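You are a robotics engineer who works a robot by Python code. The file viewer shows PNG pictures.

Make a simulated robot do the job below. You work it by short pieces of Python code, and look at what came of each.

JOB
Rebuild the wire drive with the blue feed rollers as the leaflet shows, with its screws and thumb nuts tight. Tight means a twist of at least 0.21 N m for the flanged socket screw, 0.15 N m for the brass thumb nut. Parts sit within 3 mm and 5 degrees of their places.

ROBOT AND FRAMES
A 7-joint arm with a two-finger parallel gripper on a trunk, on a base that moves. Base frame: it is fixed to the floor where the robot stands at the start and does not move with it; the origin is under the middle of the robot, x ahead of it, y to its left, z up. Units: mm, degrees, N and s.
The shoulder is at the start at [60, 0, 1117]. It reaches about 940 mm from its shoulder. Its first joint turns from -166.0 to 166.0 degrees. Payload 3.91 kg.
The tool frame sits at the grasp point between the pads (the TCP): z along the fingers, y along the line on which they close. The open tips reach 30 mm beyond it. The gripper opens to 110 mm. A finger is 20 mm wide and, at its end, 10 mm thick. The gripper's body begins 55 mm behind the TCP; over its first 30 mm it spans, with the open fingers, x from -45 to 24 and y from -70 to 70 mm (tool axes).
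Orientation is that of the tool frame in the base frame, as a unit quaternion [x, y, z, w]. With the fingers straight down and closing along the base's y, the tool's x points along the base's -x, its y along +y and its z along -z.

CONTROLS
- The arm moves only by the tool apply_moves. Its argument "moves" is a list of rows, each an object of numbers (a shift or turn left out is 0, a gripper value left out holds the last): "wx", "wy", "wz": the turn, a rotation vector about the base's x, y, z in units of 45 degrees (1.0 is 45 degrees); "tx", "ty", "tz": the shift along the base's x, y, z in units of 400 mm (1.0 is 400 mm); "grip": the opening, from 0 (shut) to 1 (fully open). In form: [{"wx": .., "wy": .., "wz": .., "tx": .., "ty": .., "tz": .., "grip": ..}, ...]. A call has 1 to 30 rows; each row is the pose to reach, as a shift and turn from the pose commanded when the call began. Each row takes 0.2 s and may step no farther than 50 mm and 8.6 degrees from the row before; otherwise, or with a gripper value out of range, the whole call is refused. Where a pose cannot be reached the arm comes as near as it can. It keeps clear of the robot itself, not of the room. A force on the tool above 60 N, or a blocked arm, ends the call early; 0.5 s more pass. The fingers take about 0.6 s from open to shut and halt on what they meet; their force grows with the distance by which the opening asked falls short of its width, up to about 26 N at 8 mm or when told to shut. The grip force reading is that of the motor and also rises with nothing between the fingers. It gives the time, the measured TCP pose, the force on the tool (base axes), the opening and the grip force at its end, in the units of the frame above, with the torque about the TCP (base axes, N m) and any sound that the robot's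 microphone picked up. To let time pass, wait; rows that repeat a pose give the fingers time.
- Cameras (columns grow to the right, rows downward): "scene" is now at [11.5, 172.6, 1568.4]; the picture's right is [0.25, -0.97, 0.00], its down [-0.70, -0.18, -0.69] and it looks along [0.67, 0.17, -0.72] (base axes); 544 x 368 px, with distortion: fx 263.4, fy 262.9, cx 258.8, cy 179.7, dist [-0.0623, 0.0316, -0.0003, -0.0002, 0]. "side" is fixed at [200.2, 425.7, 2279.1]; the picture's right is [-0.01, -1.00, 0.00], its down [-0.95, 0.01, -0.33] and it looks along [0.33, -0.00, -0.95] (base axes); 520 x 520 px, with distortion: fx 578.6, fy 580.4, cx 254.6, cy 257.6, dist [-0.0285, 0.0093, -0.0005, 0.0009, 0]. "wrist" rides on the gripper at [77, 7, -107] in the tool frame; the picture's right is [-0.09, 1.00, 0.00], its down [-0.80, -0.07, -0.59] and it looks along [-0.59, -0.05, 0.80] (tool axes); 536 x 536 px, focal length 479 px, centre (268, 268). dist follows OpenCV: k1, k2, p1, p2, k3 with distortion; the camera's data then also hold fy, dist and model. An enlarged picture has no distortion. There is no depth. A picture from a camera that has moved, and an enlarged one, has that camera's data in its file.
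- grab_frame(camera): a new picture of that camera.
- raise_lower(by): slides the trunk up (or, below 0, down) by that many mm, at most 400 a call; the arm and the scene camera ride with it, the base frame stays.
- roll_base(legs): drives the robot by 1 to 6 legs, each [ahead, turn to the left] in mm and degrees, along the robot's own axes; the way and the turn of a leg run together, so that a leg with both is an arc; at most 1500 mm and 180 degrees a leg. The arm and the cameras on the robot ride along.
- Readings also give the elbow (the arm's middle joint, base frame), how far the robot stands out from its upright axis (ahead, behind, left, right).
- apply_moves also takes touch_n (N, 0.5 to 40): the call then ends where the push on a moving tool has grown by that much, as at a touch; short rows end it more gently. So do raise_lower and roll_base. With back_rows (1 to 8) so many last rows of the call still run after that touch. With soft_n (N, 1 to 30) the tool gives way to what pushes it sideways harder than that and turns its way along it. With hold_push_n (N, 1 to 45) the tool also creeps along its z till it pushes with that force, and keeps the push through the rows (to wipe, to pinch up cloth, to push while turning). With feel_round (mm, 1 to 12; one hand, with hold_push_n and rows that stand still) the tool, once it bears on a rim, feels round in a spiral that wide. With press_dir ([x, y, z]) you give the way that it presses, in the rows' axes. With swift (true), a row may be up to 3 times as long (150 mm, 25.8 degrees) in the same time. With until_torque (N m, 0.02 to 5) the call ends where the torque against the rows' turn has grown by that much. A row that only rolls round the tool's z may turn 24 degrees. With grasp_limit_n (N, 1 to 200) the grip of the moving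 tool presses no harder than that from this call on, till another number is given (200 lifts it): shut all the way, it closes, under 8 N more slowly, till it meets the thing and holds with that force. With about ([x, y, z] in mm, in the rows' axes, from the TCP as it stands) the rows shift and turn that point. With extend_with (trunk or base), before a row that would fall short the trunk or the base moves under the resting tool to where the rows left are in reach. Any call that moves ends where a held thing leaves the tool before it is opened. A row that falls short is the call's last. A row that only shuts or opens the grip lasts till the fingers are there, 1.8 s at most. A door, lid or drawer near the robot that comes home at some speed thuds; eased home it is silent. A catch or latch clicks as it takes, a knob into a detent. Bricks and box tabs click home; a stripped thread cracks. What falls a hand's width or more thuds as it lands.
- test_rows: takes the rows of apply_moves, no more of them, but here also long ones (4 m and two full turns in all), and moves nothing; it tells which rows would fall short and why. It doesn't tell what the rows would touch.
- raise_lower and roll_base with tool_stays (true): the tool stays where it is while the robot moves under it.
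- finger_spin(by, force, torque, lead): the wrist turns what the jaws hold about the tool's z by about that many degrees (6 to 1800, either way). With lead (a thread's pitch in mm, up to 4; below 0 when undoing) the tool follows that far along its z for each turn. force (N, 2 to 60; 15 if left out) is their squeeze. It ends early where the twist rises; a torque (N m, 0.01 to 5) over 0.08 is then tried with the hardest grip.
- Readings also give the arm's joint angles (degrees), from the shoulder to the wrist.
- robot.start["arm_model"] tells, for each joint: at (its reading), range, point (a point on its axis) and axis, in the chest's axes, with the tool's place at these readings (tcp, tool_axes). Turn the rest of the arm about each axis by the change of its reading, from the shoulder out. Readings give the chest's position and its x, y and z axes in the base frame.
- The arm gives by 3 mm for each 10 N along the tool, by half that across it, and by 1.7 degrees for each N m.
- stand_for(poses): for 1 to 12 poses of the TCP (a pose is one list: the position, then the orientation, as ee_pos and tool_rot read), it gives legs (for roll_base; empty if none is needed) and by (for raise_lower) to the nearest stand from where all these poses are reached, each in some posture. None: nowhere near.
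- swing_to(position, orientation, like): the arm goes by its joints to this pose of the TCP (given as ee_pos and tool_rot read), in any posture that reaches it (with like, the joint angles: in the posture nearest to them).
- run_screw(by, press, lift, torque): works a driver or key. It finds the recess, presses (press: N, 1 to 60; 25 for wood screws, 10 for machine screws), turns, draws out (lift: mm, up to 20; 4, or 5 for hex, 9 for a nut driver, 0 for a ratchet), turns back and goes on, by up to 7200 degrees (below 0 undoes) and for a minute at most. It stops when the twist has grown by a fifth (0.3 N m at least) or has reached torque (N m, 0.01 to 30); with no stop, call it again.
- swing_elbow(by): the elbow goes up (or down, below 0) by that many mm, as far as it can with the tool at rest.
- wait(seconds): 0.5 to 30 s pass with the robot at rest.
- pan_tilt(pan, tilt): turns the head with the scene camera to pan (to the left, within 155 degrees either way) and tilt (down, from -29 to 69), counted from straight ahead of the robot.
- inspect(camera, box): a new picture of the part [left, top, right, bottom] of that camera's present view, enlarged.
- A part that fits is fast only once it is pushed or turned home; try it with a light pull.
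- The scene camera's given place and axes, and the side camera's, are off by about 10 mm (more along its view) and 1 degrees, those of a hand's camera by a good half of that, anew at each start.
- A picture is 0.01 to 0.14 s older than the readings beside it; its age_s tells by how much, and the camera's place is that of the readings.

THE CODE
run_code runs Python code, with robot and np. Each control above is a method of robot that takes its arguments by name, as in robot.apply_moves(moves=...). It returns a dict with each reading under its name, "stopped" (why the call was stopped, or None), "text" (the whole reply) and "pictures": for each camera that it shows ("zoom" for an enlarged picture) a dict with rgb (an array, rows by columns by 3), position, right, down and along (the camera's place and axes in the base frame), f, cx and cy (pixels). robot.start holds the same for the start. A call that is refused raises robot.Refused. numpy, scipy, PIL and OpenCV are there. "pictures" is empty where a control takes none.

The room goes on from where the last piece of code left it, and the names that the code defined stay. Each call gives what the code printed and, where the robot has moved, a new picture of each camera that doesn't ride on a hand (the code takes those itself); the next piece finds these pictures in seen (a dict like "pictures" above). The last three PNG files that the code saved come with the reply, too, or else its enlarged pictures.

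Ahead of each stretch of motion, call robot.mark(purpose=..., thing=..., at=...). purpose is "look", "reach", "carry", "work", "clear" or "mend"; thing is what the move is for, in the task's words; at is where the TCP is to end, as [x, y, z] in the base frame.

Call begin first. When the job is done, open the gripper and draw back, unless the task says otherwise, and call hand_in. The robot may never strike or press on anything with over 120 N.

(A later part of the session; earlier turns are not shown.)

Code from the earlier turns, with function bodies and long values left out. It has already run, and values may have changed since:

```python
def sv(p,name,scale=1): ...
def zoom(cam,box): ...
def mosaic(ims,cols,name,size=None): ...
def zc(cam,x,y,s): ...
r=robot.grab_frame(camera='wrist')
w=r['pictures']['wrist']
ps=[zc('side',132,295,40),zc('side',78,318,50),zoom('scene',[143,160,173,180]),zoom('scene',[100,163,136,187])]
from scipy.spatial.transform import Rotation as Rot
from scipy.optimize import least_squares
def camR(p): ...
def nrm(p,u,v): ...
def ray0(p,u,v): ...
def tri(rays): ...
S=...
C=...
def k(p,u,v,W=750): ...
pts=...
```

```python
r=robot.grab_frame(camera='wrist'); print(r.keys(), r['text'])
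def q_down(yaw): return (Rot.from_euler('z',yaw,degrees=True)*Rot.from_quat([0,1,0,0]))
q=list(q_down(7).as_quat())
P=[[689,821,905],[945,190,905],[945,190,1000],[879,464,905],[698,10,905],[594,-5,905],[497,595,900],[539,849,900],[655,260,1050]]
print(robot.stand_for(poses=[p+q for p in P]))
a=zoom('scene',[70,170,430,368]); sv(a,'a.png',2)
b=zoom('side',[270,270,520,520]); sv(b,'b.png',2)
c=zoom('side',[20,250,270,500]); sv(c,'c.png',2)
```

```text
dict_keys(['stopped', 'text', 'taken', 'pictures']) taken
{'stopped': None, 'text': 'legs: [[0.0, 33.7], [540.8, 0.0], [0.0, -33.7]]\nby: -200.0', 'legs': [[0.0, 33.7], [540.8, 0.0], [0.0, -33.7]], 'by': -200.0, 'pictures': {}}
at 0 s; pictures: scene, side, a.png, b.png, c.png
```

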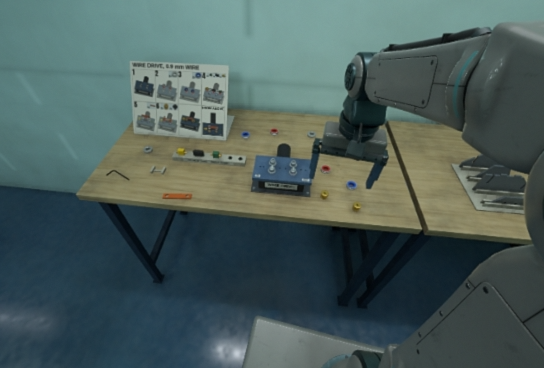

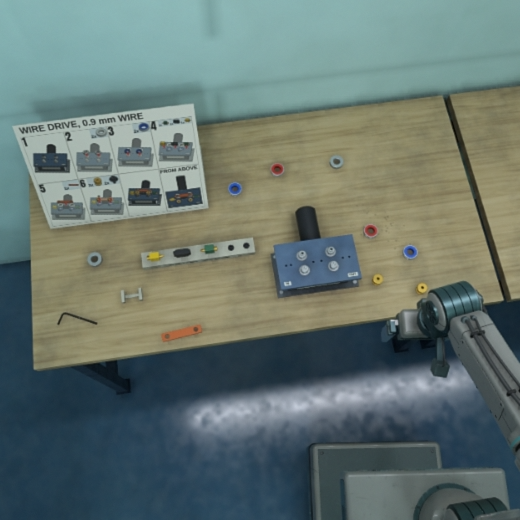

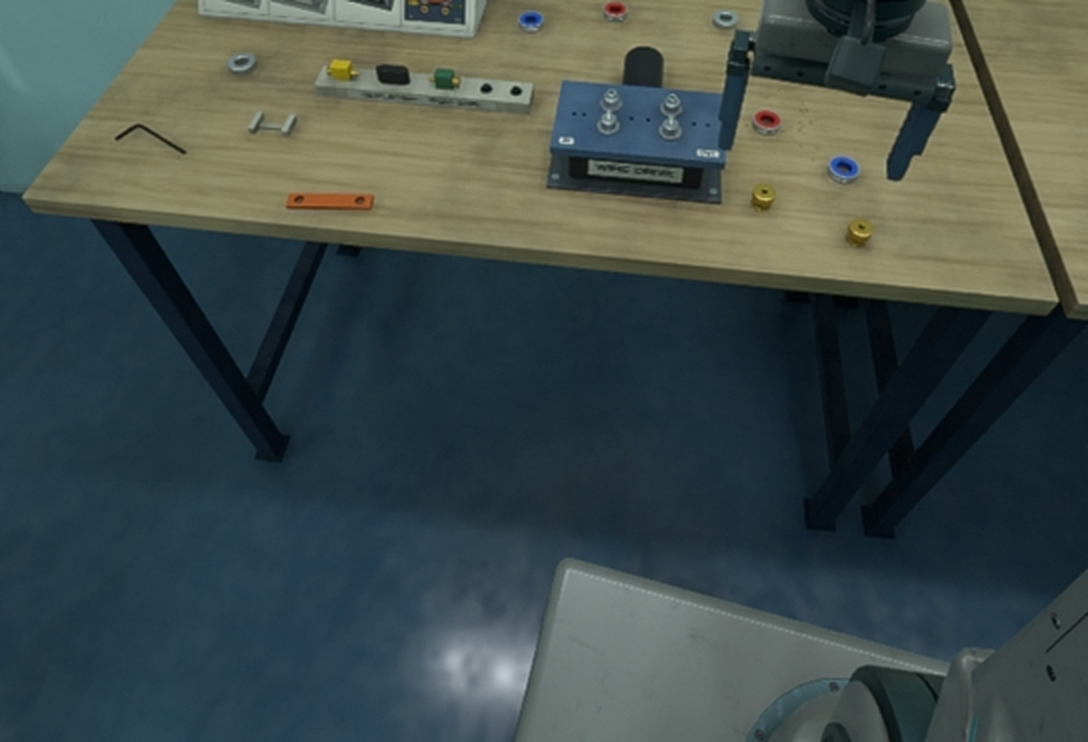

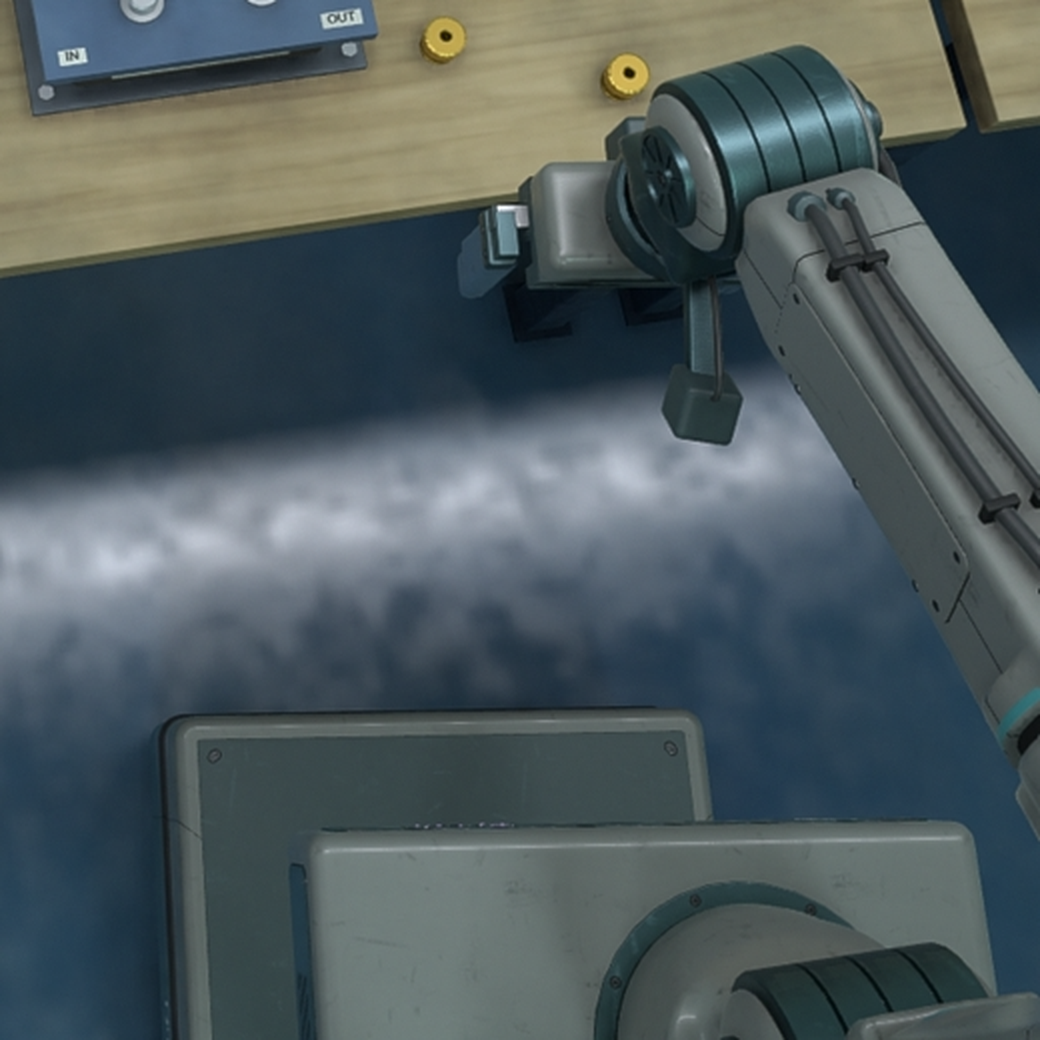

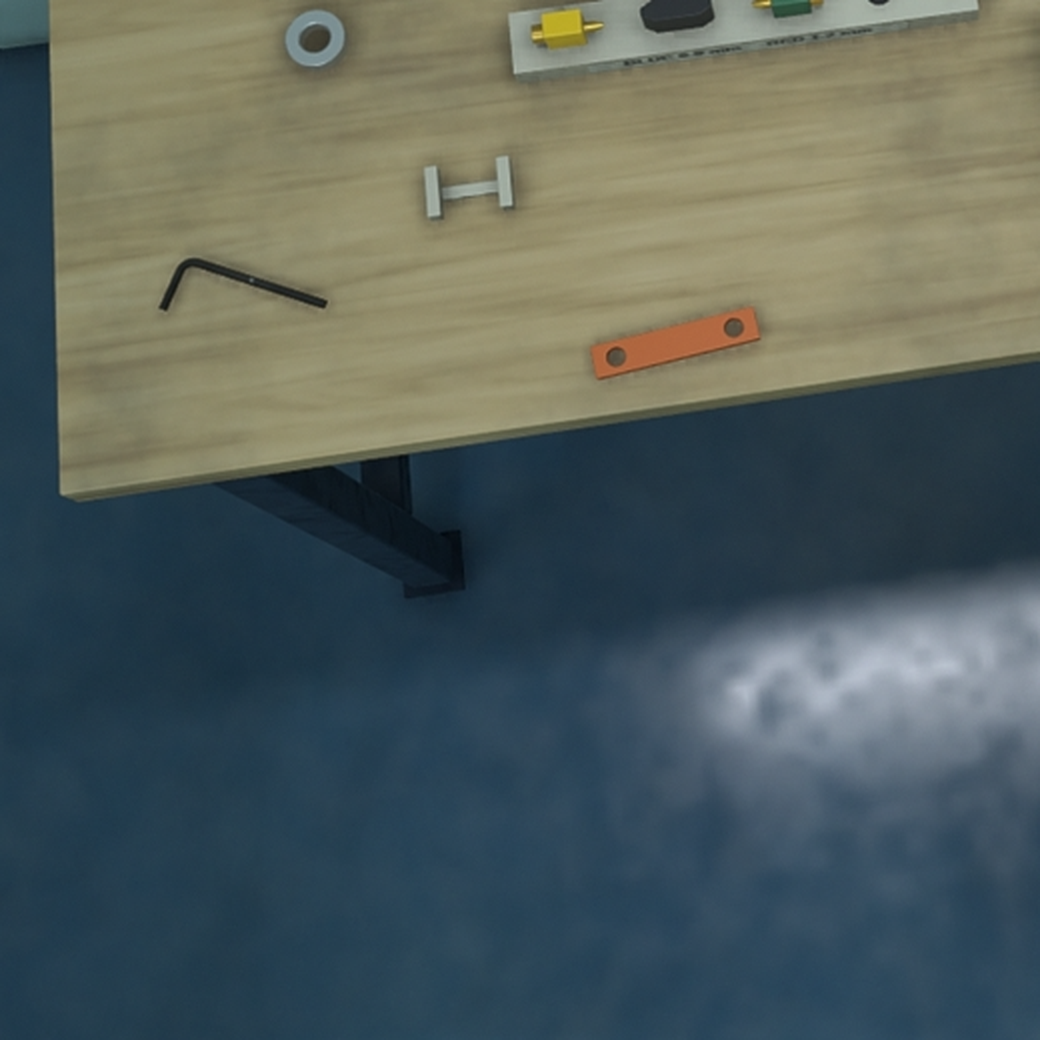

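```python
def onz0(a,z):
    o,d=ray0(*a); return o+d*(z-o[2])/d[2]
print('plat FL',tri([ray0(*k(a,562,560,1088)),ray0(*k(b,308,832,1040))]))
for zz in (900,957):
  print('plat',onz0(k(b,308,830,1040),zz),onz0(k(b,972,820,1040),zz),onz0(k(a,562,560,1088),zz))
print('base',onz0(k(b,165,716,1040),300),onz0(k(b,700,708,1040),300))
print('table corner L',tri([ray0(*k(a,22,198,1088)),ray0(*k(c,61,494,1040))]))
print('table corner R',tri([ray0(*k(a,1058,302,1088)),ray0(*k(b,966,126,1040))]))
print('foot L',onz0(k(a,283,461,1088),0),onz0(k(c,465,588,1040),0))
print('foot R',onz0(k(a,806,528,1088),0),onz0(k(b,515,343,1040),0))
print('greyF',tri([ray0(*k(S['g2'],1137-750,359)),ray0(*k(C['far'],462,177,544))]))
AM=robot.start['arm_model']
q0=np.array(AM['at']);AP=np.array(AM['point']);AA=np.array(AM['axis']);AA/=np.linalg.norm(AA,axis=1)[:,None];RNG=np.array(AM['range'])
def fk(qq):
    R=np.eye(3);t=np.zeros(3);js=[]
    for i in range(7):
        js.append(R@AP[i]+t)
        Ri=Rot.from_rotvec(AA[i]*np.radians(qq[i]-q0[i])).as_matrix()
        t=t+R@(AP[i]-Ri@AP[i]);R=R@Ri
    return R@np.array(AM['tcp'])+t,R@np.array(AM['tool_axes']).T,js
for j4 in (2,10,20,30,40,50,60,147):
    qq=q0.copy();qq[3]=j4;p,R,js=fk(qq);print(j4,np.linalg.norm(js[5]-js[1]))
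```

```text
plat FL (array([175.04, 227.15, 957.28]), [np.float64(6.995308008995676), np.float64(6.995308008995643)])
plat [170.58 224.37 900.  ] [ 173.7  -136.89  900.  ] [195.19 226.27 900.  ]
plat [171.81 232.69 957.  ] [ 174.79 -113.64  957.  ] [179.53 221.69 957.  ]
base [242.88 245.09 300.  ] [ 246.58 -178.63  300.  ]
table corner L (array([414.52, 952.62, 875.21]), [np.float64(12.77384169976657), np.float64(12.773841699766676)])
table corner R (array([ 567.61, -205.27,  879.59]), [np.float64(5.060264245519992), np.float64(5.060264245520061)])
foot L [481.85 896.43   0.  ] [441.29 903.74   0.  ]
foot R [ 612.87 -141.46    0.  ] [ 587.47 -129.83    0.  ]
greyF (array([955.99, 190.16, 892.39]), [np.float64(10.615065086579452), np.float64(10.615065086579397)])
2 731.2132954073036
10 733.8226282406342
20 732.0652245362746
30 724.7456133678461
40 711.9197860127758
50 693.6858823392251
60 670.1834926529239
147 281.3103327017442
at 0 s; pictures: none, as the robot has not moved
```

```python
for n,(x,y) in {'driveL':(296,265),'driveR':(338,260),'leaf':(205,195),'greyL':(95,259),'key':(78,318),'nut':(400,280)}.items(): S[n]=zc('side',x,y,80)
S['leafall']=zoom('side',[5,60,265,320]); C['leafall']=zoom('scene',[115,50,265,152])
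W0=[zc('wrist',230,270,180),zc('wrist',400,270,180)]
from scipy.optimize import fsolve
Rr=200
def ff(x):
    th,s=np.radians(x[0]),x[1]
    return [s*np.cos(th)+Rr*np.sin(th)-285, s*np.sin(th)+Rr*(1-np.cos(th))-270]
th,s=fsolve(ff,[55,200]); legs=[[0,th+7.5],[s,0],[Rr*np.radians(th),-th]]; print(legs)
robot.mark(purpose='reach',thing='plain roller',at=[653,456,1184])
r=robot.roll_base(legs=[[float(a),float(b)] for a,b in legs]); print(r['text']); last=r
```

```text
[[0, np.float64(64.26039600823896)], [np.float64(214.76731594223375), 0], [np.float64(198.13115901592323), np.float64(-56.76039600823895)]]
t: 7.2
ee_pos: [661.1, 442.8, 1183.8]
tool_rot: [-0.057, 0.998, 0.0, 0.0]
wrist_force: [-0.7, 0.4, 0.1]
ft_torque: [-0.03, 0.02, 0.01]
width: 109.7
gripper_force: 0.1
joint angles: [-7.1, 0.3, 7.8, 113.7, -0.1, 66.1, 14.9]
elbow: [349.9, 321.6, 1497.6]
trunk travel left (down, up): [-562.0, 48.0]
robot x, y, heading: [252.4, 302.4, 6.5]
stands out: [472.0, 257.0, 262.0, 258.0]
chest position: [252.7, 301.4, 1116.9]
chest axes: [[0.9935, 0.1138, -0.0003], [-0.1138, 0.9935, -0.0001], [0.0003, 0.0002, 1.0]]
head pan, tilt: [14.3, 46.2]
at 7 s; pictures: scene, side, 055_zoom.png, 056_zoom.png, 057_zoom.png
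```

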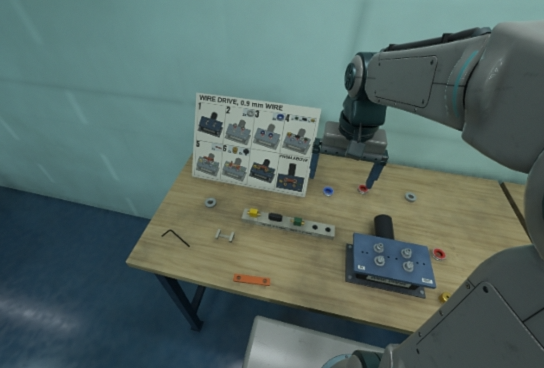

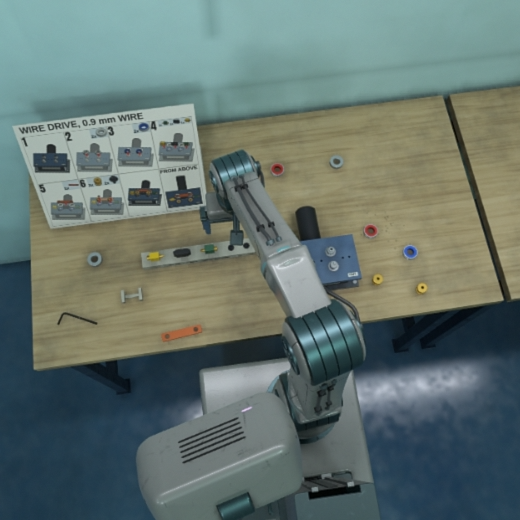

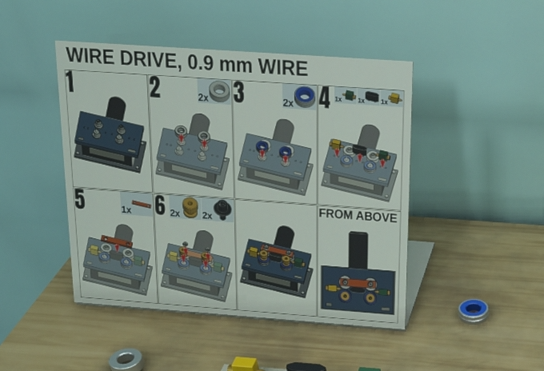

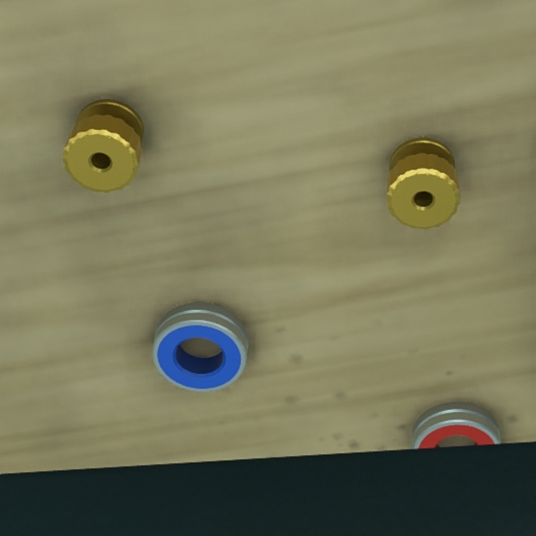

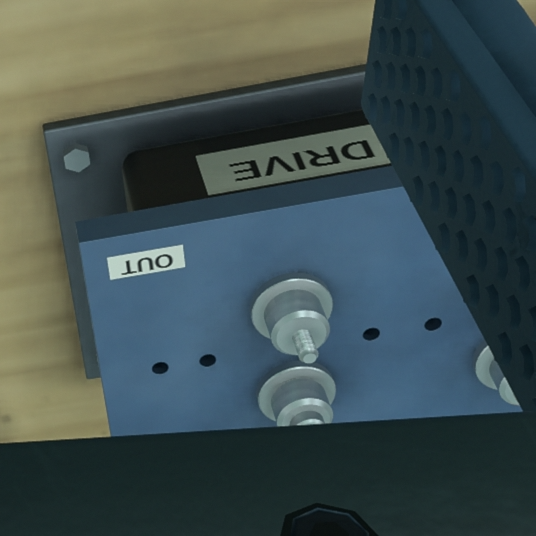

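```python
w1=robot.grab_frame(camera='wrist')['pictures']['wrist']; sv(w1,'a.png',2)
def toolR(r): return Rot.from_quat(r['tool_rot']).as_matrix()
for ww,rr in ((w,robot.start),(w1,last)):
    print(toolR(rr).T@(ww['position']-np.array(rr['ee_pos'])), Rot.from_matrix(toolR(rr).T@camR(ww)).as_rotvec(degrees=True))
print({k_:v for k_,v in last.items() if k_ not in('text','pictures')})
C1={'drive':zoom('scene',[340,225,450,300]),'rack':zoom('scene',[238,185,342,255]),'left':zoom('scene',[155,195,290,290]),'far':zoom('scene',[310,150,430,231]),'leaf':zoom('scene',[175,85,345,200])}
mosaic([C1[n] for n in('drive','rack','left','far')],2,'b.png',816)
mosaic([C1['leaf'],S['leafall']],2,'c.png',816)
```

```text
[  77.61    4.24 -108.3 ] [-27.63 -30.15  91.51]
[  78.      6.22 -108.6 ] [-27.6  -30.16  91.43]
{'stopped': None, 't': 7.2, 'ee_pos': [661.1, 442.8, 1183.8], 'tool_rot': [-0.057, 0.998, 0.0, 0.0], 'wrist_force': [-0.7, 0.4, 0.1], 'ft_torque': [-0.03, 0.02, 0.01], 'width': 109.7, 'gripper_force': 0.1, 'joint angles': [-7.1, 0.3, 7.8, 113.7, -0.1, 66.1, 14.9], 'elbow': [349.9, 321.6, 1497.6], 'trunk travel left (down, up)': [-562.0, 48.0], 'robot x, y, heading': [252.4, 302.4, 6.5], 'stands out': [472.0, 257.0, 262.0, 258.0], 'chest position': [252.7, 301.4, 1116.9], 'chest axes': [[0.9935, 0.1138, -0.0003], [-0.1138, 0.9935, -0.0001], [0.0003, 0.0002, 1.0]], 'head pan, tilt': [14.3, 46.2]}
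at 7 s; pictures: a.png, b.png, c.png
```

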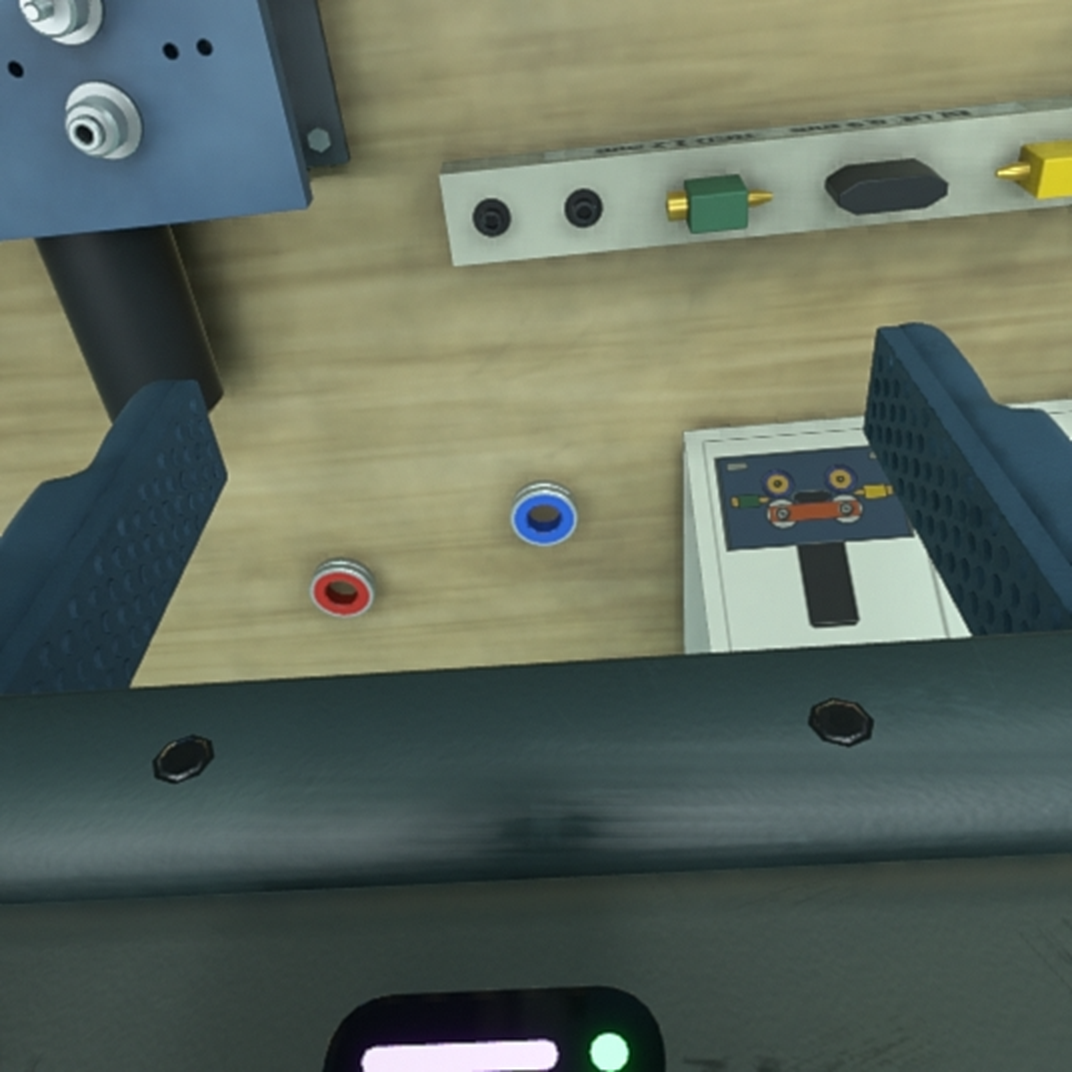

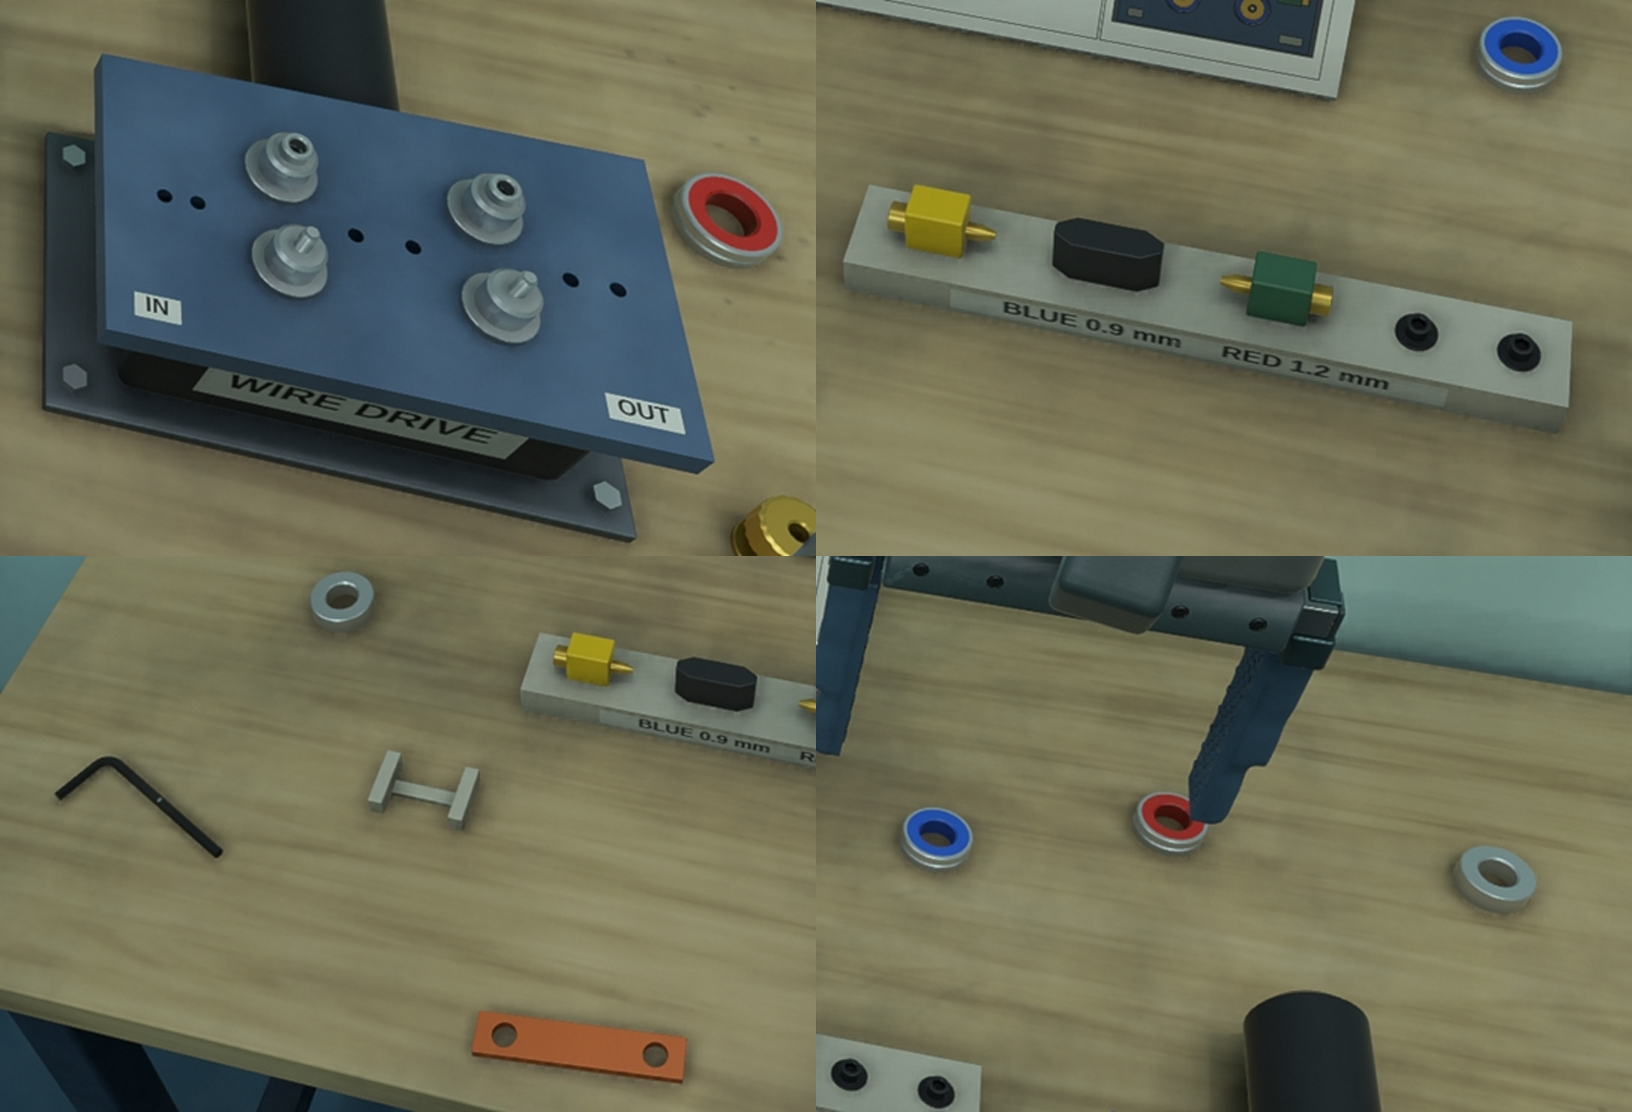

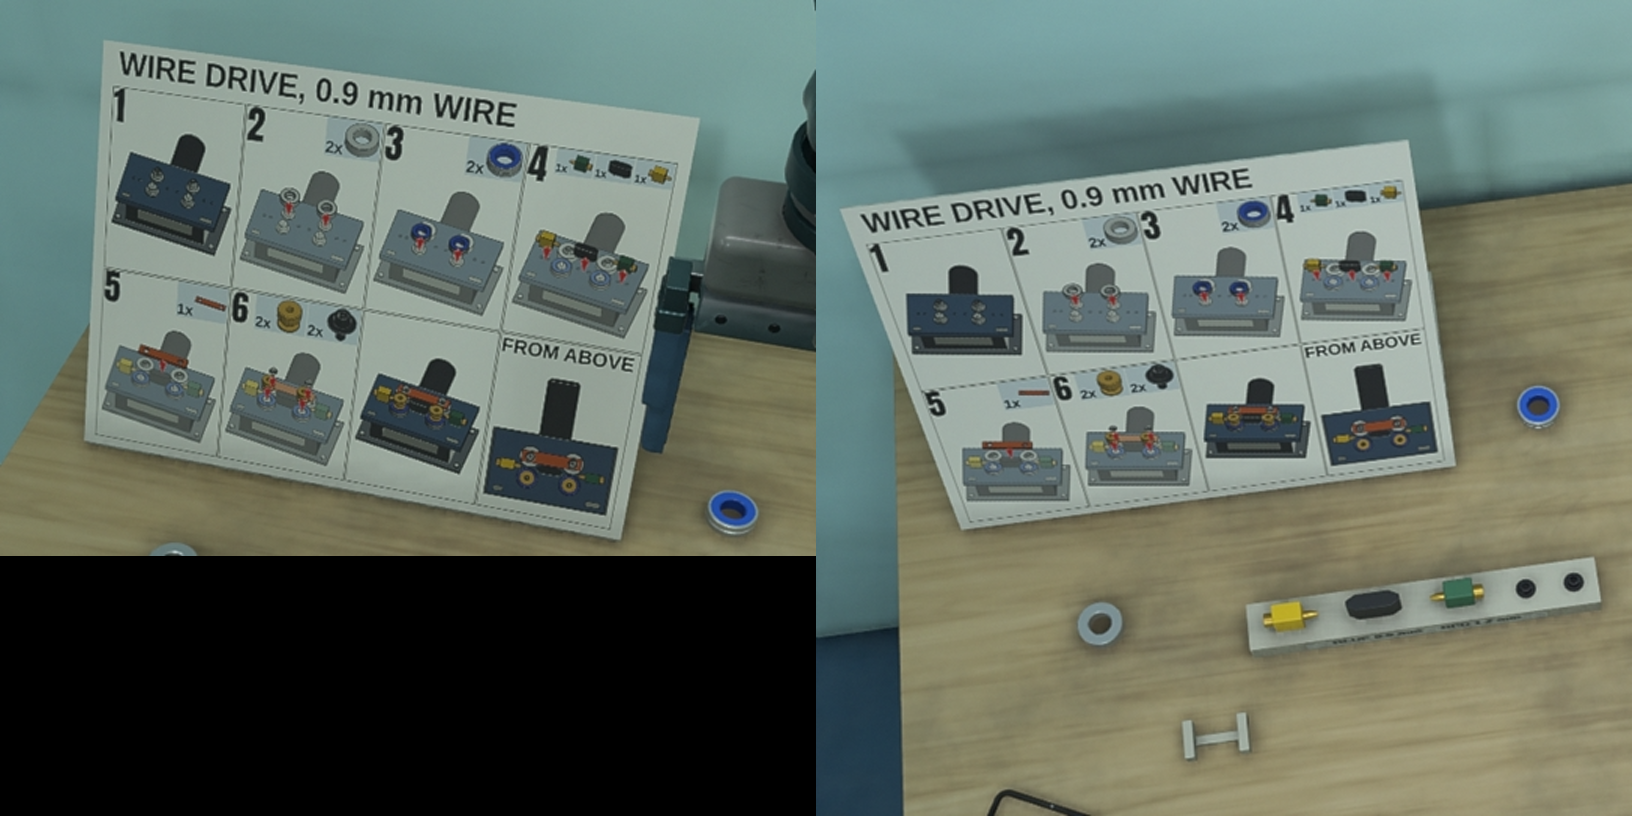

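```python
OBS=[]  # (point, cam, viewkey, normalized xy, sigma)
VIEWS={}
def vkey(p,cam):
    key=(cam,)+tuple(np.round(p['position'],1))
    if key not in VIEWS: VIEWS[key]=(np.array(p['position'],float),camR(p))
    return key
def camof(p):
    z=p['position'][2]
    return 'side' if z>2000 else ('wrist' if p['rgb'].shape[1]==536 else 'scene')
def add(n,a,sig=0.8):
    p,u,v=a; OBS.append((n,vkey(p,camof(p)),nrm(p,u,v),sig/p['f']))
for n,o in pts.items():
    for a_ in o: add(n,a_)
def addm(p,W,off,d,sig=0.8):
    for n,(u,v) in d.items(): add(n,k(p,u-off[0],v-off[1],W),sig)
addm(S['drive'],750,(0,0),dict(h2=(187,427),h4=(414.5,395),h5=(575.5,372.5),pBL=(57,278),pBR=(647,197),pFL=(112,609),pFR=(719,523),boltFL=(114,631),boltFR=(665,552)))
addm(C['drive'],750,(0,0),dict(h2=(196,228),h4=(377,243),h5=(507,254),pBL=(134,131),pFL=(98,321),boltFL=(114,402),boltFR=(562,444)))
addm(C1['drive'],816,(0,0),dict(h1=(164.5,196),h2=(197.5,202.5),h3=(356,235),h4=(413,247),h5=(570.5,280),h6=(618,289.5),RL=(297,146),RR=(506,188),FL=(311,233),FR=(529,278),pBL=(102,54),pBR=(644,160),pFL=(106,329),pFR=(714,461),boltFL=(75,375),boltFR=(608,494),boltBL=(74,155)))
addm(C1['rack'],816,(816,0),dict(scr1=(1419,324),scr2=(1522,344),blueF=(1521,45),leafBR=(1337,98),rBL=(869,185),rFL=(843,262),rBR=(1572,321),rFR=(1569,405)))
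addm(C1['left'],816,(0,556),dict(greyL=(342,596),key5=(159,800),barL=(504,1034),barR=(655,1054)))
addm(C1['far'],816,(816,556),dict(greyF=(1498,872)))
addm(C1['leaf'],816,(0,0),dict(leafTL=(104,40),leafTR=(699,118),leafBL=(85,441)))
addm(S['leafall'],816,(816,0),dict(leafTL=(841,208),leafTR=(1408,141),leafBL=(961,530),leafBR=(1455,465)))
addm(S['rackL'],750,(750,0),dict(rBL=(816,363),rFL=(832,519)))
addm(S['rackR'],750,(0,750),dict(rBR=(685,994),rFR=(713,1172)))
addm(S['far'],750,(0,0),dict(redF=(604,257)))
addm(S['g2'],750,(750,0),dict(greyF=(1137,359)))
addm(C['far'],544,(0,0),dict(greyF=(462,177),redF=(237,160)))
addm(C['rack'],750,(750,0),dict(rBL=(838,197),rFL=(810,249),rBR=(1428,244),rFR=(1419,300),leafBR=(1262,115)))
addm(w1,1072,(0,0),dict(h1=(204.5,47),h2=(171,51),h3=(16,69),RL=(84,134),pBL=(309,208),boltBL=(318,139),scr1=(584,211),scr2=(491,220),rBR=(453,266),rFR=(440,174),blueF=(544,519),redF=(342,594),leafBR=(684,433)),0.6)
addm(W0[1],536,(0,0),dict(h6=(160,368),h5=(208,360),h4=(371,334),h3=(433,324),FR=(308,357),pFR=(81,242),boltFR=(77,160)))
addm(W0[0],536,(0,0),dict(nut2=(100.5,161),nut1=(423,199),blueR=(200,356)))
SIG={'side':([10,10,20],1.0),'scene':([10,10,20],1.0),'wrist':([4,4,6],0.6)}
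MOUNT={c:np.zeros(6) for c in SIG}; PT={}; VN={}
def apply6(pos,R,x): return pos+R@x[:3], R@Rot.from_rotvec(np.radians(x[3:])).as_matrix()
LEVEL=[['h1','h2','h3','h4','h5','h6','pBL','pBR','pFL','pFR'],['greyL','greyF','blueF','blueR','redF'],['rBL','rBR','rFL','rFR'],['nut1','nut2'],['barL','barR']]
def BA():
    names=sorted({o[0] for o in OBS}); vs=list(VIEWS)
    for n in names:
        if n not in PT:
            rs=[]
            for o in OBS:
                if o[0]==n:
                    pos,R=apply6(*VIEWS[o[1]],MOUNT[o[1][0]]); d=R@np.r_[o[2],1]; rs.append((pos,d/np.linalg.norm(d)))
            PT[n]=tri(rs)[0]
    x0=np.r_[np.concatenate([MOUNT[c] for c in SIG]),np.concatenate([VN.get(v,np.zeros(6)) for v in vs]),np.concatenate([PT[n] for n in names])]
    def un(x):
        M={c:x[6*i:6*i+6] for i,c in enumerate(SIG)}
        V={v:x[18+6*i:24+6*i] for i,v in enumerate(vs)}; o=18+6*len(vs)
        return M,V,{n:x[o+3*i:o+3*i+3] for i,n in enumerate(names)}
    def res(x):
        M,V,P=un(x); out=[]
        poses={v:apply6(*apply6(*VIEWS[v],V[v]),M[v[0]]) for v in vs}
        for n,v,xy,sg in OBS:
            pos,R=poses[v]; c=R.T@(P[n]-pos); out+=list((c[:2]/c[2]-xy)/sg)
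        for c in SIG: out+=list(M[c][:3]/SIG[c][0])+list(M[c][3:]/SIG[c][1])
        for v in vs: out+=list(V[v][:3]/0.8)+list(V[v][3:]/0.06)
        for L in LEVEL:
            zz=np.array([P[n][2] for n in L if n in P]); out+=list((zz-zz.mean())/0.1)
        return np.array(out)
    s=least_squares(res,x0,loss='soft_l1',f_scale=2)
    M,V,P=un(s.x); MOUNT.update(M);VN.update(V);PT.update(P)
    cov=np.linalg.inv(s.jac.T@s.jac); sd=un(np.sqrt(np.diag(cov)))
    e=s.fun[:2*len(OBS)].reshape(-1,2); print('rms',np.sqrt((e**2).mean()))
    for o,ee in zip(OBS,e):
        if np.abs(ee).max()>3: print('out',o[0],o[1],ee)
    for c in M: print(c,M[c],sd[0][c])
    return sd
sd=BA()
for v in VN: print(v[0],VN[v])
for n in PT: print(n,PT[n],sd[2][n])
```

```text
rms 0.48547878987475646
out rFR ('scene', np.float64(11.5), np.float64(172.6), np.float64(1568.4)) [-3.34  0.64]
side [5.66 2.03 2.95 0.27 0.51 0.49] [4.48 5.61 5.55 0.24 0.16 0.17]
scene [ 0.18  5.06 -3.79 -0.64  0.12 -0.18] [3.66 3.93 5.26 0.16 0.14 0.14]
wrist [ 1.    1.06 -0.06 -0.42  0.07 -0.25] [3.64 3.62 5.52 0.23 0.2  0.15]
side [0.03 0.01 0.   0.   0.   0.  ]
scene [ 0.11  0.02 -0.11 -0.   -0.    0.  ]
wrist [ 0.16 -0.04  0.06 -0.01  0.02 -0.03]
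scene [-0.11  0.01  0.1   0.    0.   -0.  ]
wrist [-0.12  0.08 -0.06  0.   -0.02  0.03]
FL [637.67 283.56 953.32] [4.94 4.03 5.34]
FR [647.16 211.93 953.64] [5.01 4.08 5.29]
RL [674.94 288.53 949.09] [4.98 4.07 5.32]
RR [684.36 217.03 948.62] [5.09 4.13 5.36]
barL [492.6  623.48 862.5 ] [4.65 3.86 5.43]
barR [509.37 553.37 862.5 ] [4.7  3.86 5.43]
baseFL [587.75 346.36 856.6 ] [4.98 3.99 5.49]
blueF [891.31 453.85 867.08] [5.48 4.32 5.49]
blueR [703.79  -0.62 867.08] [5.47 4.42 5.49]
boltBL [696.08 350.71 865.44] [5.18 4.11 5.69]
boltFL [600.17 338.49 867.25] [4.98 3.99 5.45]
boltFR [625.7  149.85 865.71] [5.18 4.15 5.41]
greyF [969.98 174.35 867.07] [5.98 4.58 5.49]
greyL [696.64 817.64 867.09] [4.88 4.25 5.49]
h1 [650.59 327.64 927.37] [4.94 4.02 5.3 ]
h2 [652.16 315.82 927.37] [4.95 4.03 5.3 ]
h3 [659.65 260.21 927.36] [5.01 4.09 5.3 ]
h4 [662.22 240.36 927.37] [5.04 4.1  5.3 ]
h5 [669.2  186.84 927.38] [5.11 4.13 5.3 ]
h6 [671.33 170.86 927.37] [5.13 4.15 5.3 ]
key5 [542.96 845.21 863.13] [4.7  4.1  5.55]
leafBL [784.22 942.42 860.99] [5.66 4.96 6.82]
leafBR [839.23 525.26 858.54] [5.43 4.27 5.66]
leafTL [ 933.65  960.79 1121.31] [5.4  4.72 5.66]
leafTR [ 986.36  544.39 1120.97] [5.59 4.42 5.65]
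nut1 [629.5   92.07 877.26] [5.26 4.2  5.41]
nut2 [604.21 -18.06 877.25] [5.33 4.32 5.41]
pBL [704.94 357.06 927.36] [5.02 4.07 5.3 ]
pBR [731.06 158.72 927.37] [5.27 4.25 5.3 ]
pFL [590.12 341.97 927.36] [4.82 3.95 5.3 ]
pFR [616.33 143.91 927.37] [5.04 4.1  5.3 ]
rBL [707.39 695.69 876.15] [4.94 4.12 5.42]
rBR [745.7  407.88 876.17] [5.16 4.12 5.42]
rFL [667.89 690.13 876.17] [4.86 4.07 5.42]
rFR [706.35 402.63 876.17] [5.08 4.08 5.42]
redF [948.31 337.8  867.08] [5.75 4.44 5.49]
scr1 [718.07 464.86 882.99] [5.06 4.07 5.47]
scr2 [723.08 425.16 883.33] [5.09 4.08 5.46]
at 7 s; pictures: none, as the robot has not moved
```

```python
F0=[zc('wrist',65,255,130),zc('wrist',471,225,130)]
mosaic(F0,2,'a.png',804)
F1=[zoom('scene',[295,140,345,184]),zoom('scene',[350,150,400,194])]
mosaic(F1,2,'b.png',816)
```

```text
at 7 s; pictures: a.png, b.png
```

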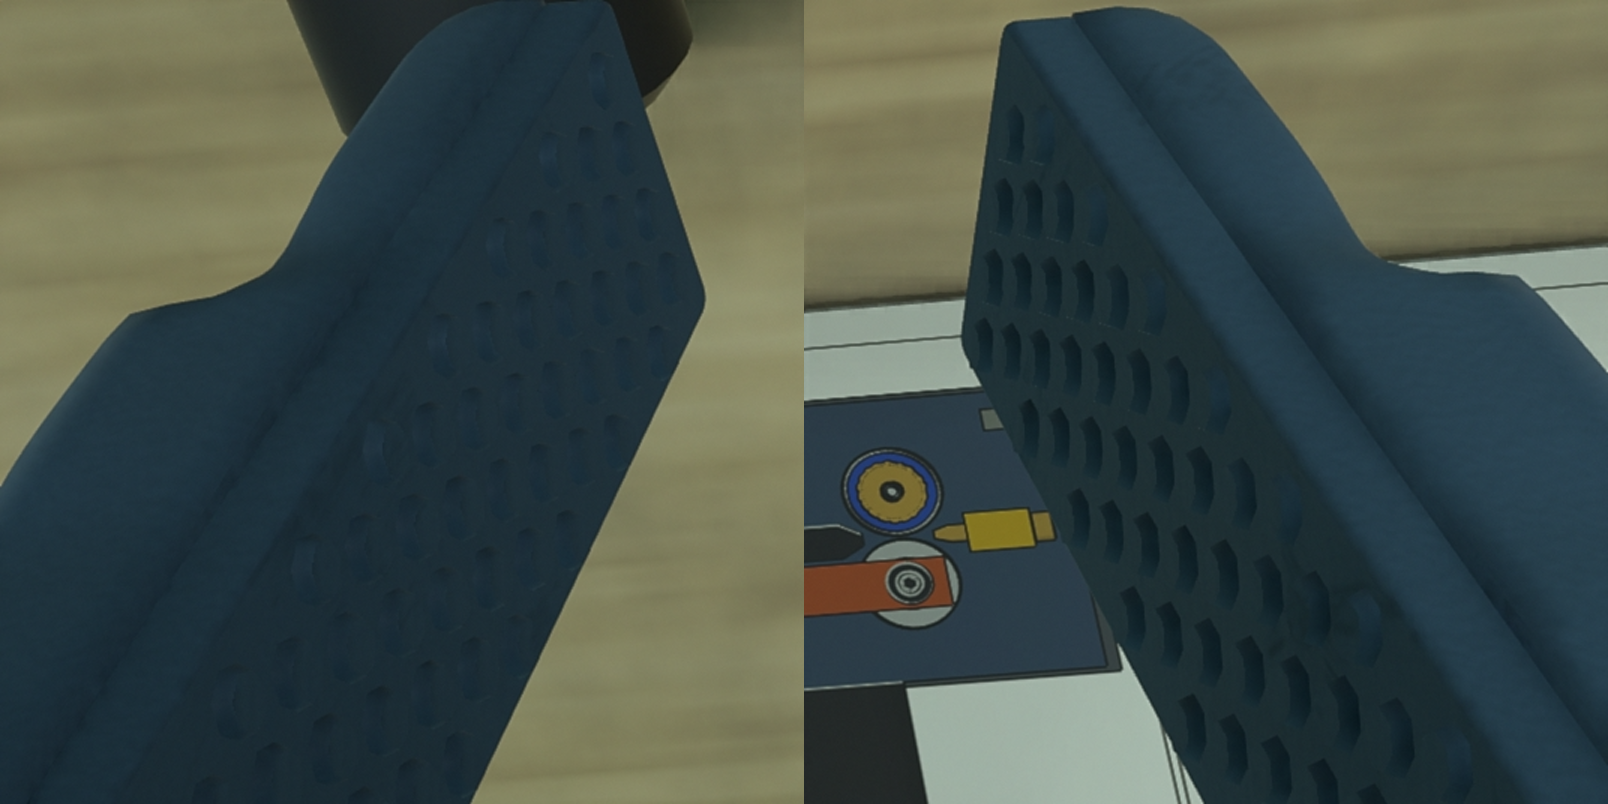

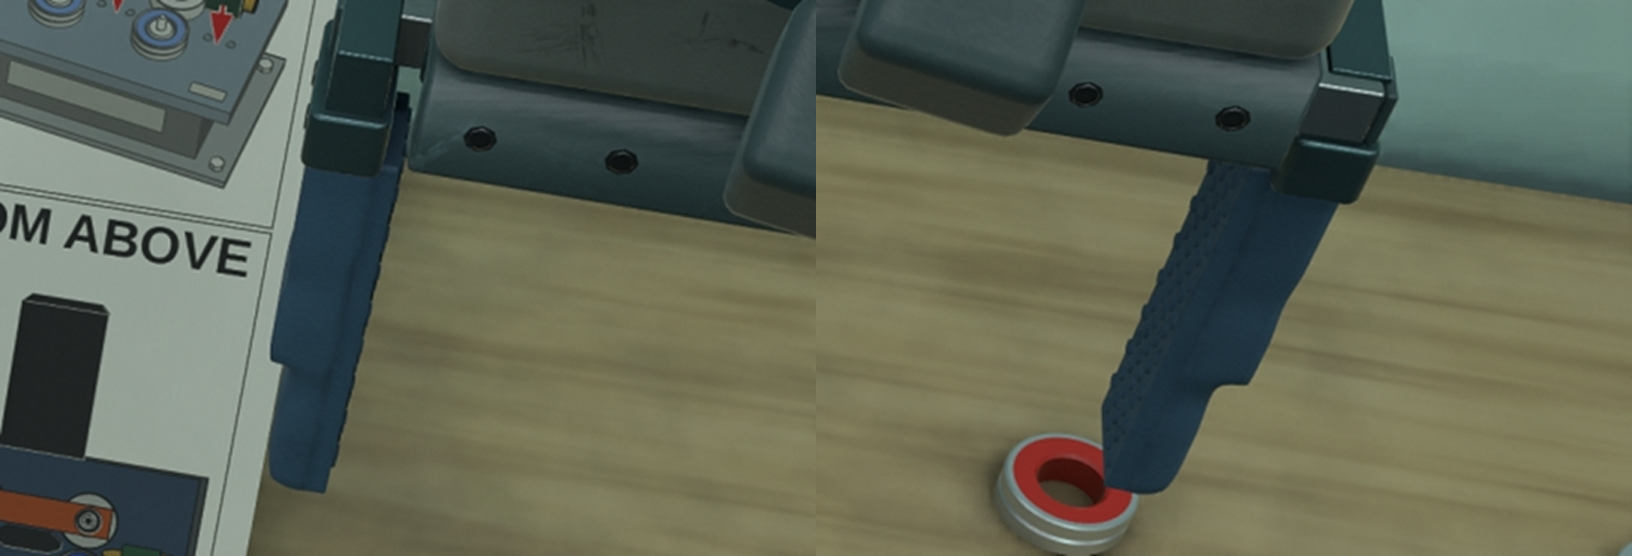

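```python
Rtc_given=Rot.from_rotvec([-27.615,-30.155,91.47],degrees=True).as_matrix(); ptc_given=np.array([77.3,6.6,-107.4])
_,Rtc=apply6(ptc_given,Rtc_given,MOUNT['wrist'])
cs=[(k(F0[0],609,-2,804),1,-1),(k(F0[0],709,300,804),-1,-1),(k(F0[1],199,21,804),1,1),(k(F0[1],156,345,804),-1,1)]
def rs(x):
    out=[]
    R=Rtc@Rot.from_rotvec(np.radians(x[4:7])).as_matrix()
    for a_,sx,sy in cs:
        c=R.T@(np.array([sx*x[3],sy*54.9,30])-x[:3]); out+=list((c[:2]/c[2]-nrm(*a_))*479/0.3)
    return out+list(x[4:7]/0.25)
s=least_squares(rs,[77,7,-107,10,0,0,0]); print(s.x,s.fun)
print(apply6(ptc_given,Rtc_given,MOUNT['wrist'])[0])
```

```text
[  78.25    6.98 -110.95    9.59    0.03   -0.05    0.09] [-0.02  0.03  0.02 -0.05  0.4   0.03 -0.43 -0.01  0.13 -0.2   0.34]
[  76.4     7.52 -108.08]
at 7 s; pictures: none, as the robot has not moved
```

```python
ptc=s.x[:3].copy()
# fold the finger calibration into the given wrist views
dW=Rtc_given.T@(ptc-ptc_given)
def givenpose(p):
    pos,R=np.array(p['position'],float),camR(p)
    if camof(p)=='wrist': pos=pos+R@dW
    return pos,R
for v in list(VIEWS):
    if v[0]=='wrist': VIEWS[v]=(VIEWS[v][0]+VIEWS[v][1]@dW,VIEWS[v][1])
def vkey(p,cam):
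    key=(cam,)+tuple(np.round(p['position'],1))
    if key not in VIEWS: VIEWS[key]=givenpose(p)
    return key
SIG['wrist']=([.4,.4,1.0],0.6)
sd=BA()
for n in ['greyF','greyL','blueF','RR','h3','barL','baseFL']: print(n,PT[n],sd[2][n])
def campose(p):
    c=camof(p); key=(c,)+tuple(np.round(p['position'],1))
    return apply6(*apply6(*givenpose(p),VN.get(key,np.zeros(6))),MOUNT[c])
def proj(p,X,pose=None):
    pos,R=pose or campose(p); c=(np.atleast_2d(X)-pos)@R
    return c[:,:2]/c[:,2:]*p['f']+[p['cx'],p['cy']]
def ray(p,u,v,pose=None):
    pos,R=pose or campose(p); d=R@np.r_[nrm(p,u,v),1]; return pos,d/np.linalg.norm(d)
def onz(a,z,pose=None):
    o,d=ray(*a,pose); return o+d*(z-o[2])/d[2]
def grab(cam='wrist'): return robot.grab_frame(camera=cam)['pictures'][cam]
def tool_now():
    ww=grab(); R=camR(ww)@Rtc_given.T; p=np.array(ww['position'])-R@ptc_given
    return p,R
def zat(cam,X,size,base=None):
    b=base or grab(cam); pos,R=campose(b); c=R.T@(np.array(X)-pos); xy=c[:2]/c[2]
    if 'dist' in b:
        r2=xy@xy; xy=xy*(1+b['dist'][0]*r2+b['dist'][1]*r2*r2)
    u,v=xy*b['f']+[b['cx'],b['cy']]; H,W=b['rgb'].shape[:2]; sh=size*H/W
    u=np.clip(u,size/2,W-size/2); v=np.clip(v,sh/2,H-sh/2)
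    return zoom(cam,[u-size/2,v-sh/2,u+size/2,v+sh/2])
def Rd(yaw): return q_down(yaw).as_matrix()
p_,R_=tool_now(); CMD={'p':(p_+np.array(last['ee_pos']))/2,'R':R_}
def rowsof(poses,grip=None):
    rows=[]
    for i,(p,R) in enumerate(poses):
        t=(p-CMD['p'])/400; wv=Rot.from_matrix(R@CMD['R'].T).as_rotvec(degrees=True)/45
        d=dict(tx=t[0],ty=t[1],tz=t[2],wx=wv[0],wy=wv[1],wz=wv[2])
        g=grip[i] if isinstance(grip,list) else grip
        if g is not None: d['grip']=g/110
        rows.append({a:float(b) for a,b in d.items()})
    return rows
def path(way,R1=None,vmax=42,acc=12,rad=50,turn=(0,1),vend=None,wmax=7.5):
    P=[CMD['p']]+[np.array(x,float) for x in way]; R0=CMD['R']; R1=R0 if R1 is None else R1
    cur=[P[0]]
    for i in range(1,len(P)-1):
        a,b=P[i-1]-P[i],P[i+1]-P[i]; la,lb=np.linalg.norm(a),np.linalg.norm(b)
        A=P[i]+a/la*min(rad,la*.5);B=P[i]+b/lb*min(rad,lb*.5)
        cur+=[(1-t)**2*A+2*t*(1-t)*P[i]+t*t*B for t in np.linspace(0,1,12)]
    cur.append(P[-1]); cur=np.array(cur); sl=np.r_[0,np.cumsum(np.linalg.norm(np.diff(cur,axis=0),axis=1))]; L=max(sl[-1],1e-6)
    rv=Rot.from_matrix(R1@R0.T).as_rotvec()
    for n in range(1,31):
        v=np.array([min(vmax,acc*(i+1),acc*(n-i)) for i in range(n)],float)
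        if v.sum()<L and n<30: continue
        f=np.cumsum(v)/v.sum(); g=np.clip((f-turn[0])/(turn[1]-turn[0]),0,1)
        if np.diff(np.r_[0,g]).max()*np.degrees(np.linalg.norm(rv))<=wmax: break
    return [(np.array([np.interp(fi*L,sl,cur[:,j]) for j in range(3)]),Rot.from_rotvec(rv*gi).as_matrix()@R0) for fi,gi in zip(f,g)]
LOG=[]
def brief(r):
    print('t',r['t'],'pos',r['ee_pos'],'F',r['wrist_force'],'T',r['ft_torque'],'w',r['width'],'gf',r['gripper_force'],'J',r['joint angles'],'| stop:',r['stopped'])
    known=('t:','ee_pos','tool_rot','wrist_force:','ft_torque','width','gripper_force','joint angles','elbow','trunk travel','robot x','stands out','chest','head pan')
    for l in r['text'].split('\n'):
        if not l.startswith(known): print('   ',l)
def run(poses,grip=None,**kw):
    global last
    r=robot.apply_moves(moves=rowsof(poses,grip),**kw); last=r; brief(r)
    p,R=tool_now(); pm=(p+np.array(r['ee_pos']))/2
    if r['stopped'] or any(x in kw for x in('hold_push_n','soft_n')): CMD['p']=pm; CMD['R']=R if 'until_torque' in kw or 'soft_n' in kw else poses[-1][1]
    else: CMD['p'],CMD['R']=poses[-1][0].copy(),poses[-1][1]
    print('   cmd',CMD['p'],'cam-derived',p,'rot err',Rot.from_matrix(R@CMD['R'].T).as_rotvec(degrees=True),'chest z',r['chest position'][2])
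    LOG.append((CMD['p'].copy(),p,np.array(r['ee_pos']),R,r['joint angles']))
    return r
def go(way,R1=None,grip=None,pk={},**kw): return run(path(way,R1,**pk),grip,**kw)
def hold(n=1): return [(CMD['p'],CMD['R'])]*n
def fl(p): return [float(x) for x in p]
YAW=7.54
g=PT['greyF']; pre=np.array([g[0],g[1],g[2]+30+30])
ps_=path([pre+[-20,15,70],pre],Rd(YAW))
print(robot.test_rows(moves=rowsof(ps_+[(pre-[0,0,40],Rd(YAW))],55))['text'])
```

```text
rms 0.4855205549433069
out rFR ('scene', np.float64(11.5), np.float64(172.6), np.float64(1568.4)) [-3.34  0.64]
side [6.18 2.62 0.08 0.26 0.52 0.51] [3.45 4.9  3.01 0.24 0.16 0.16]
scene [ 0.15  4.38 -6.96 -0.65  0.14 -0.17] [1.78 2.1  1.76 0.16 0.13 0.13]
wrist [ 0.01  0.01  0.01 -0.42  0.06 -0.23] [0.4  0.4  1.   0.23 0.2  0.14]
greyF [967.92 173.57 870.1 ] [2.95 2.21 2.09]
greyL [694.95 816.71 870.11] [2.22 2.38 2.09]
blueF [889.39 452.99 870.1 ] [2.52 2.06 2.09]
RR [682.45 216.35 951.6 ] [2.   1.78 1.89]
h3 [657.76 259.53 930.35] [1.92 1.78 1.66]
barL [490.92 622.72 865.51] [1.93 1.86 1.97]
baseFL [585.92 345.66 859.62] [2.06 1.73 2.12]
every row is in reach
at 7 s; pictures: scene, side
```

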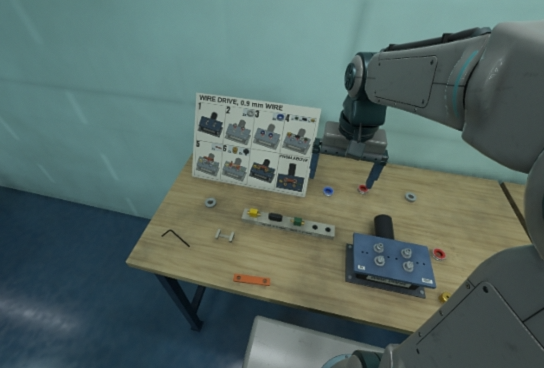

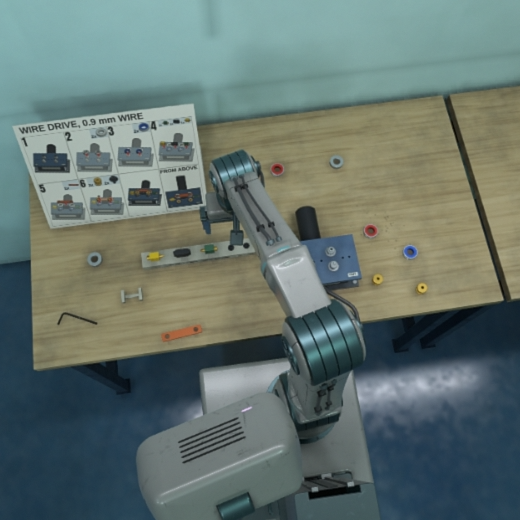

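```python
W1={n:zat('wrist',X,90) for n,X in {'RL':PT['RL'],'scr':(PT['scr1']+PT['scr2'])/2,'green':[710,515,890],'black':[700,585,890],'yellow':[690,650,890],'blueF':PT['blueF']}.items()}
for n,X in {'L':(PT['RL']+PT['FL'])/2,'R':(PT['RR']+PT['FR'])/2,'scr':(PT['scr1']+PT['scr2'])/2,'green':[710,515,890],'yellow':[690,650,890],'bar':(PT['barL']+PT['barR'])/2,'key':PT['key5']}.items(): C1[n]=zat('scene',X,80)
robot.mark(purpose='reach',thing='plain roller',at=fl(pre-[0,0,40]))
r=run(ps_,55)
w2=grab(); z2=zat('wrist',PT['greyF'],180); mosaic([w2,z2],2,'a.png',804)
mosaic([W1[n] for n in('RL','scr','green','black','yellow','blueF')],3,'b.png')
```

```text
t 10.7 pos [967.4, 173.7, 929.2] F [0.3, -0.6, -0.3] T [0.0, 0.0, 0.0] w 55.5 gf 0.1 J [17.6, 59.7, -0.9, 60.1, 0.7, 60.2, -19.4] | stop: None
    joints allow a turn about the tool's z of: [210.0, -170.0]
   cmd [967.92 173.57 930.1 ] cam-derived [967.2  172.49 930.21] rot err [-0.14  0.06 -0.1 ] chest z 1116.9
at 11 s; pictures: scene, side, a.png, b.png
```

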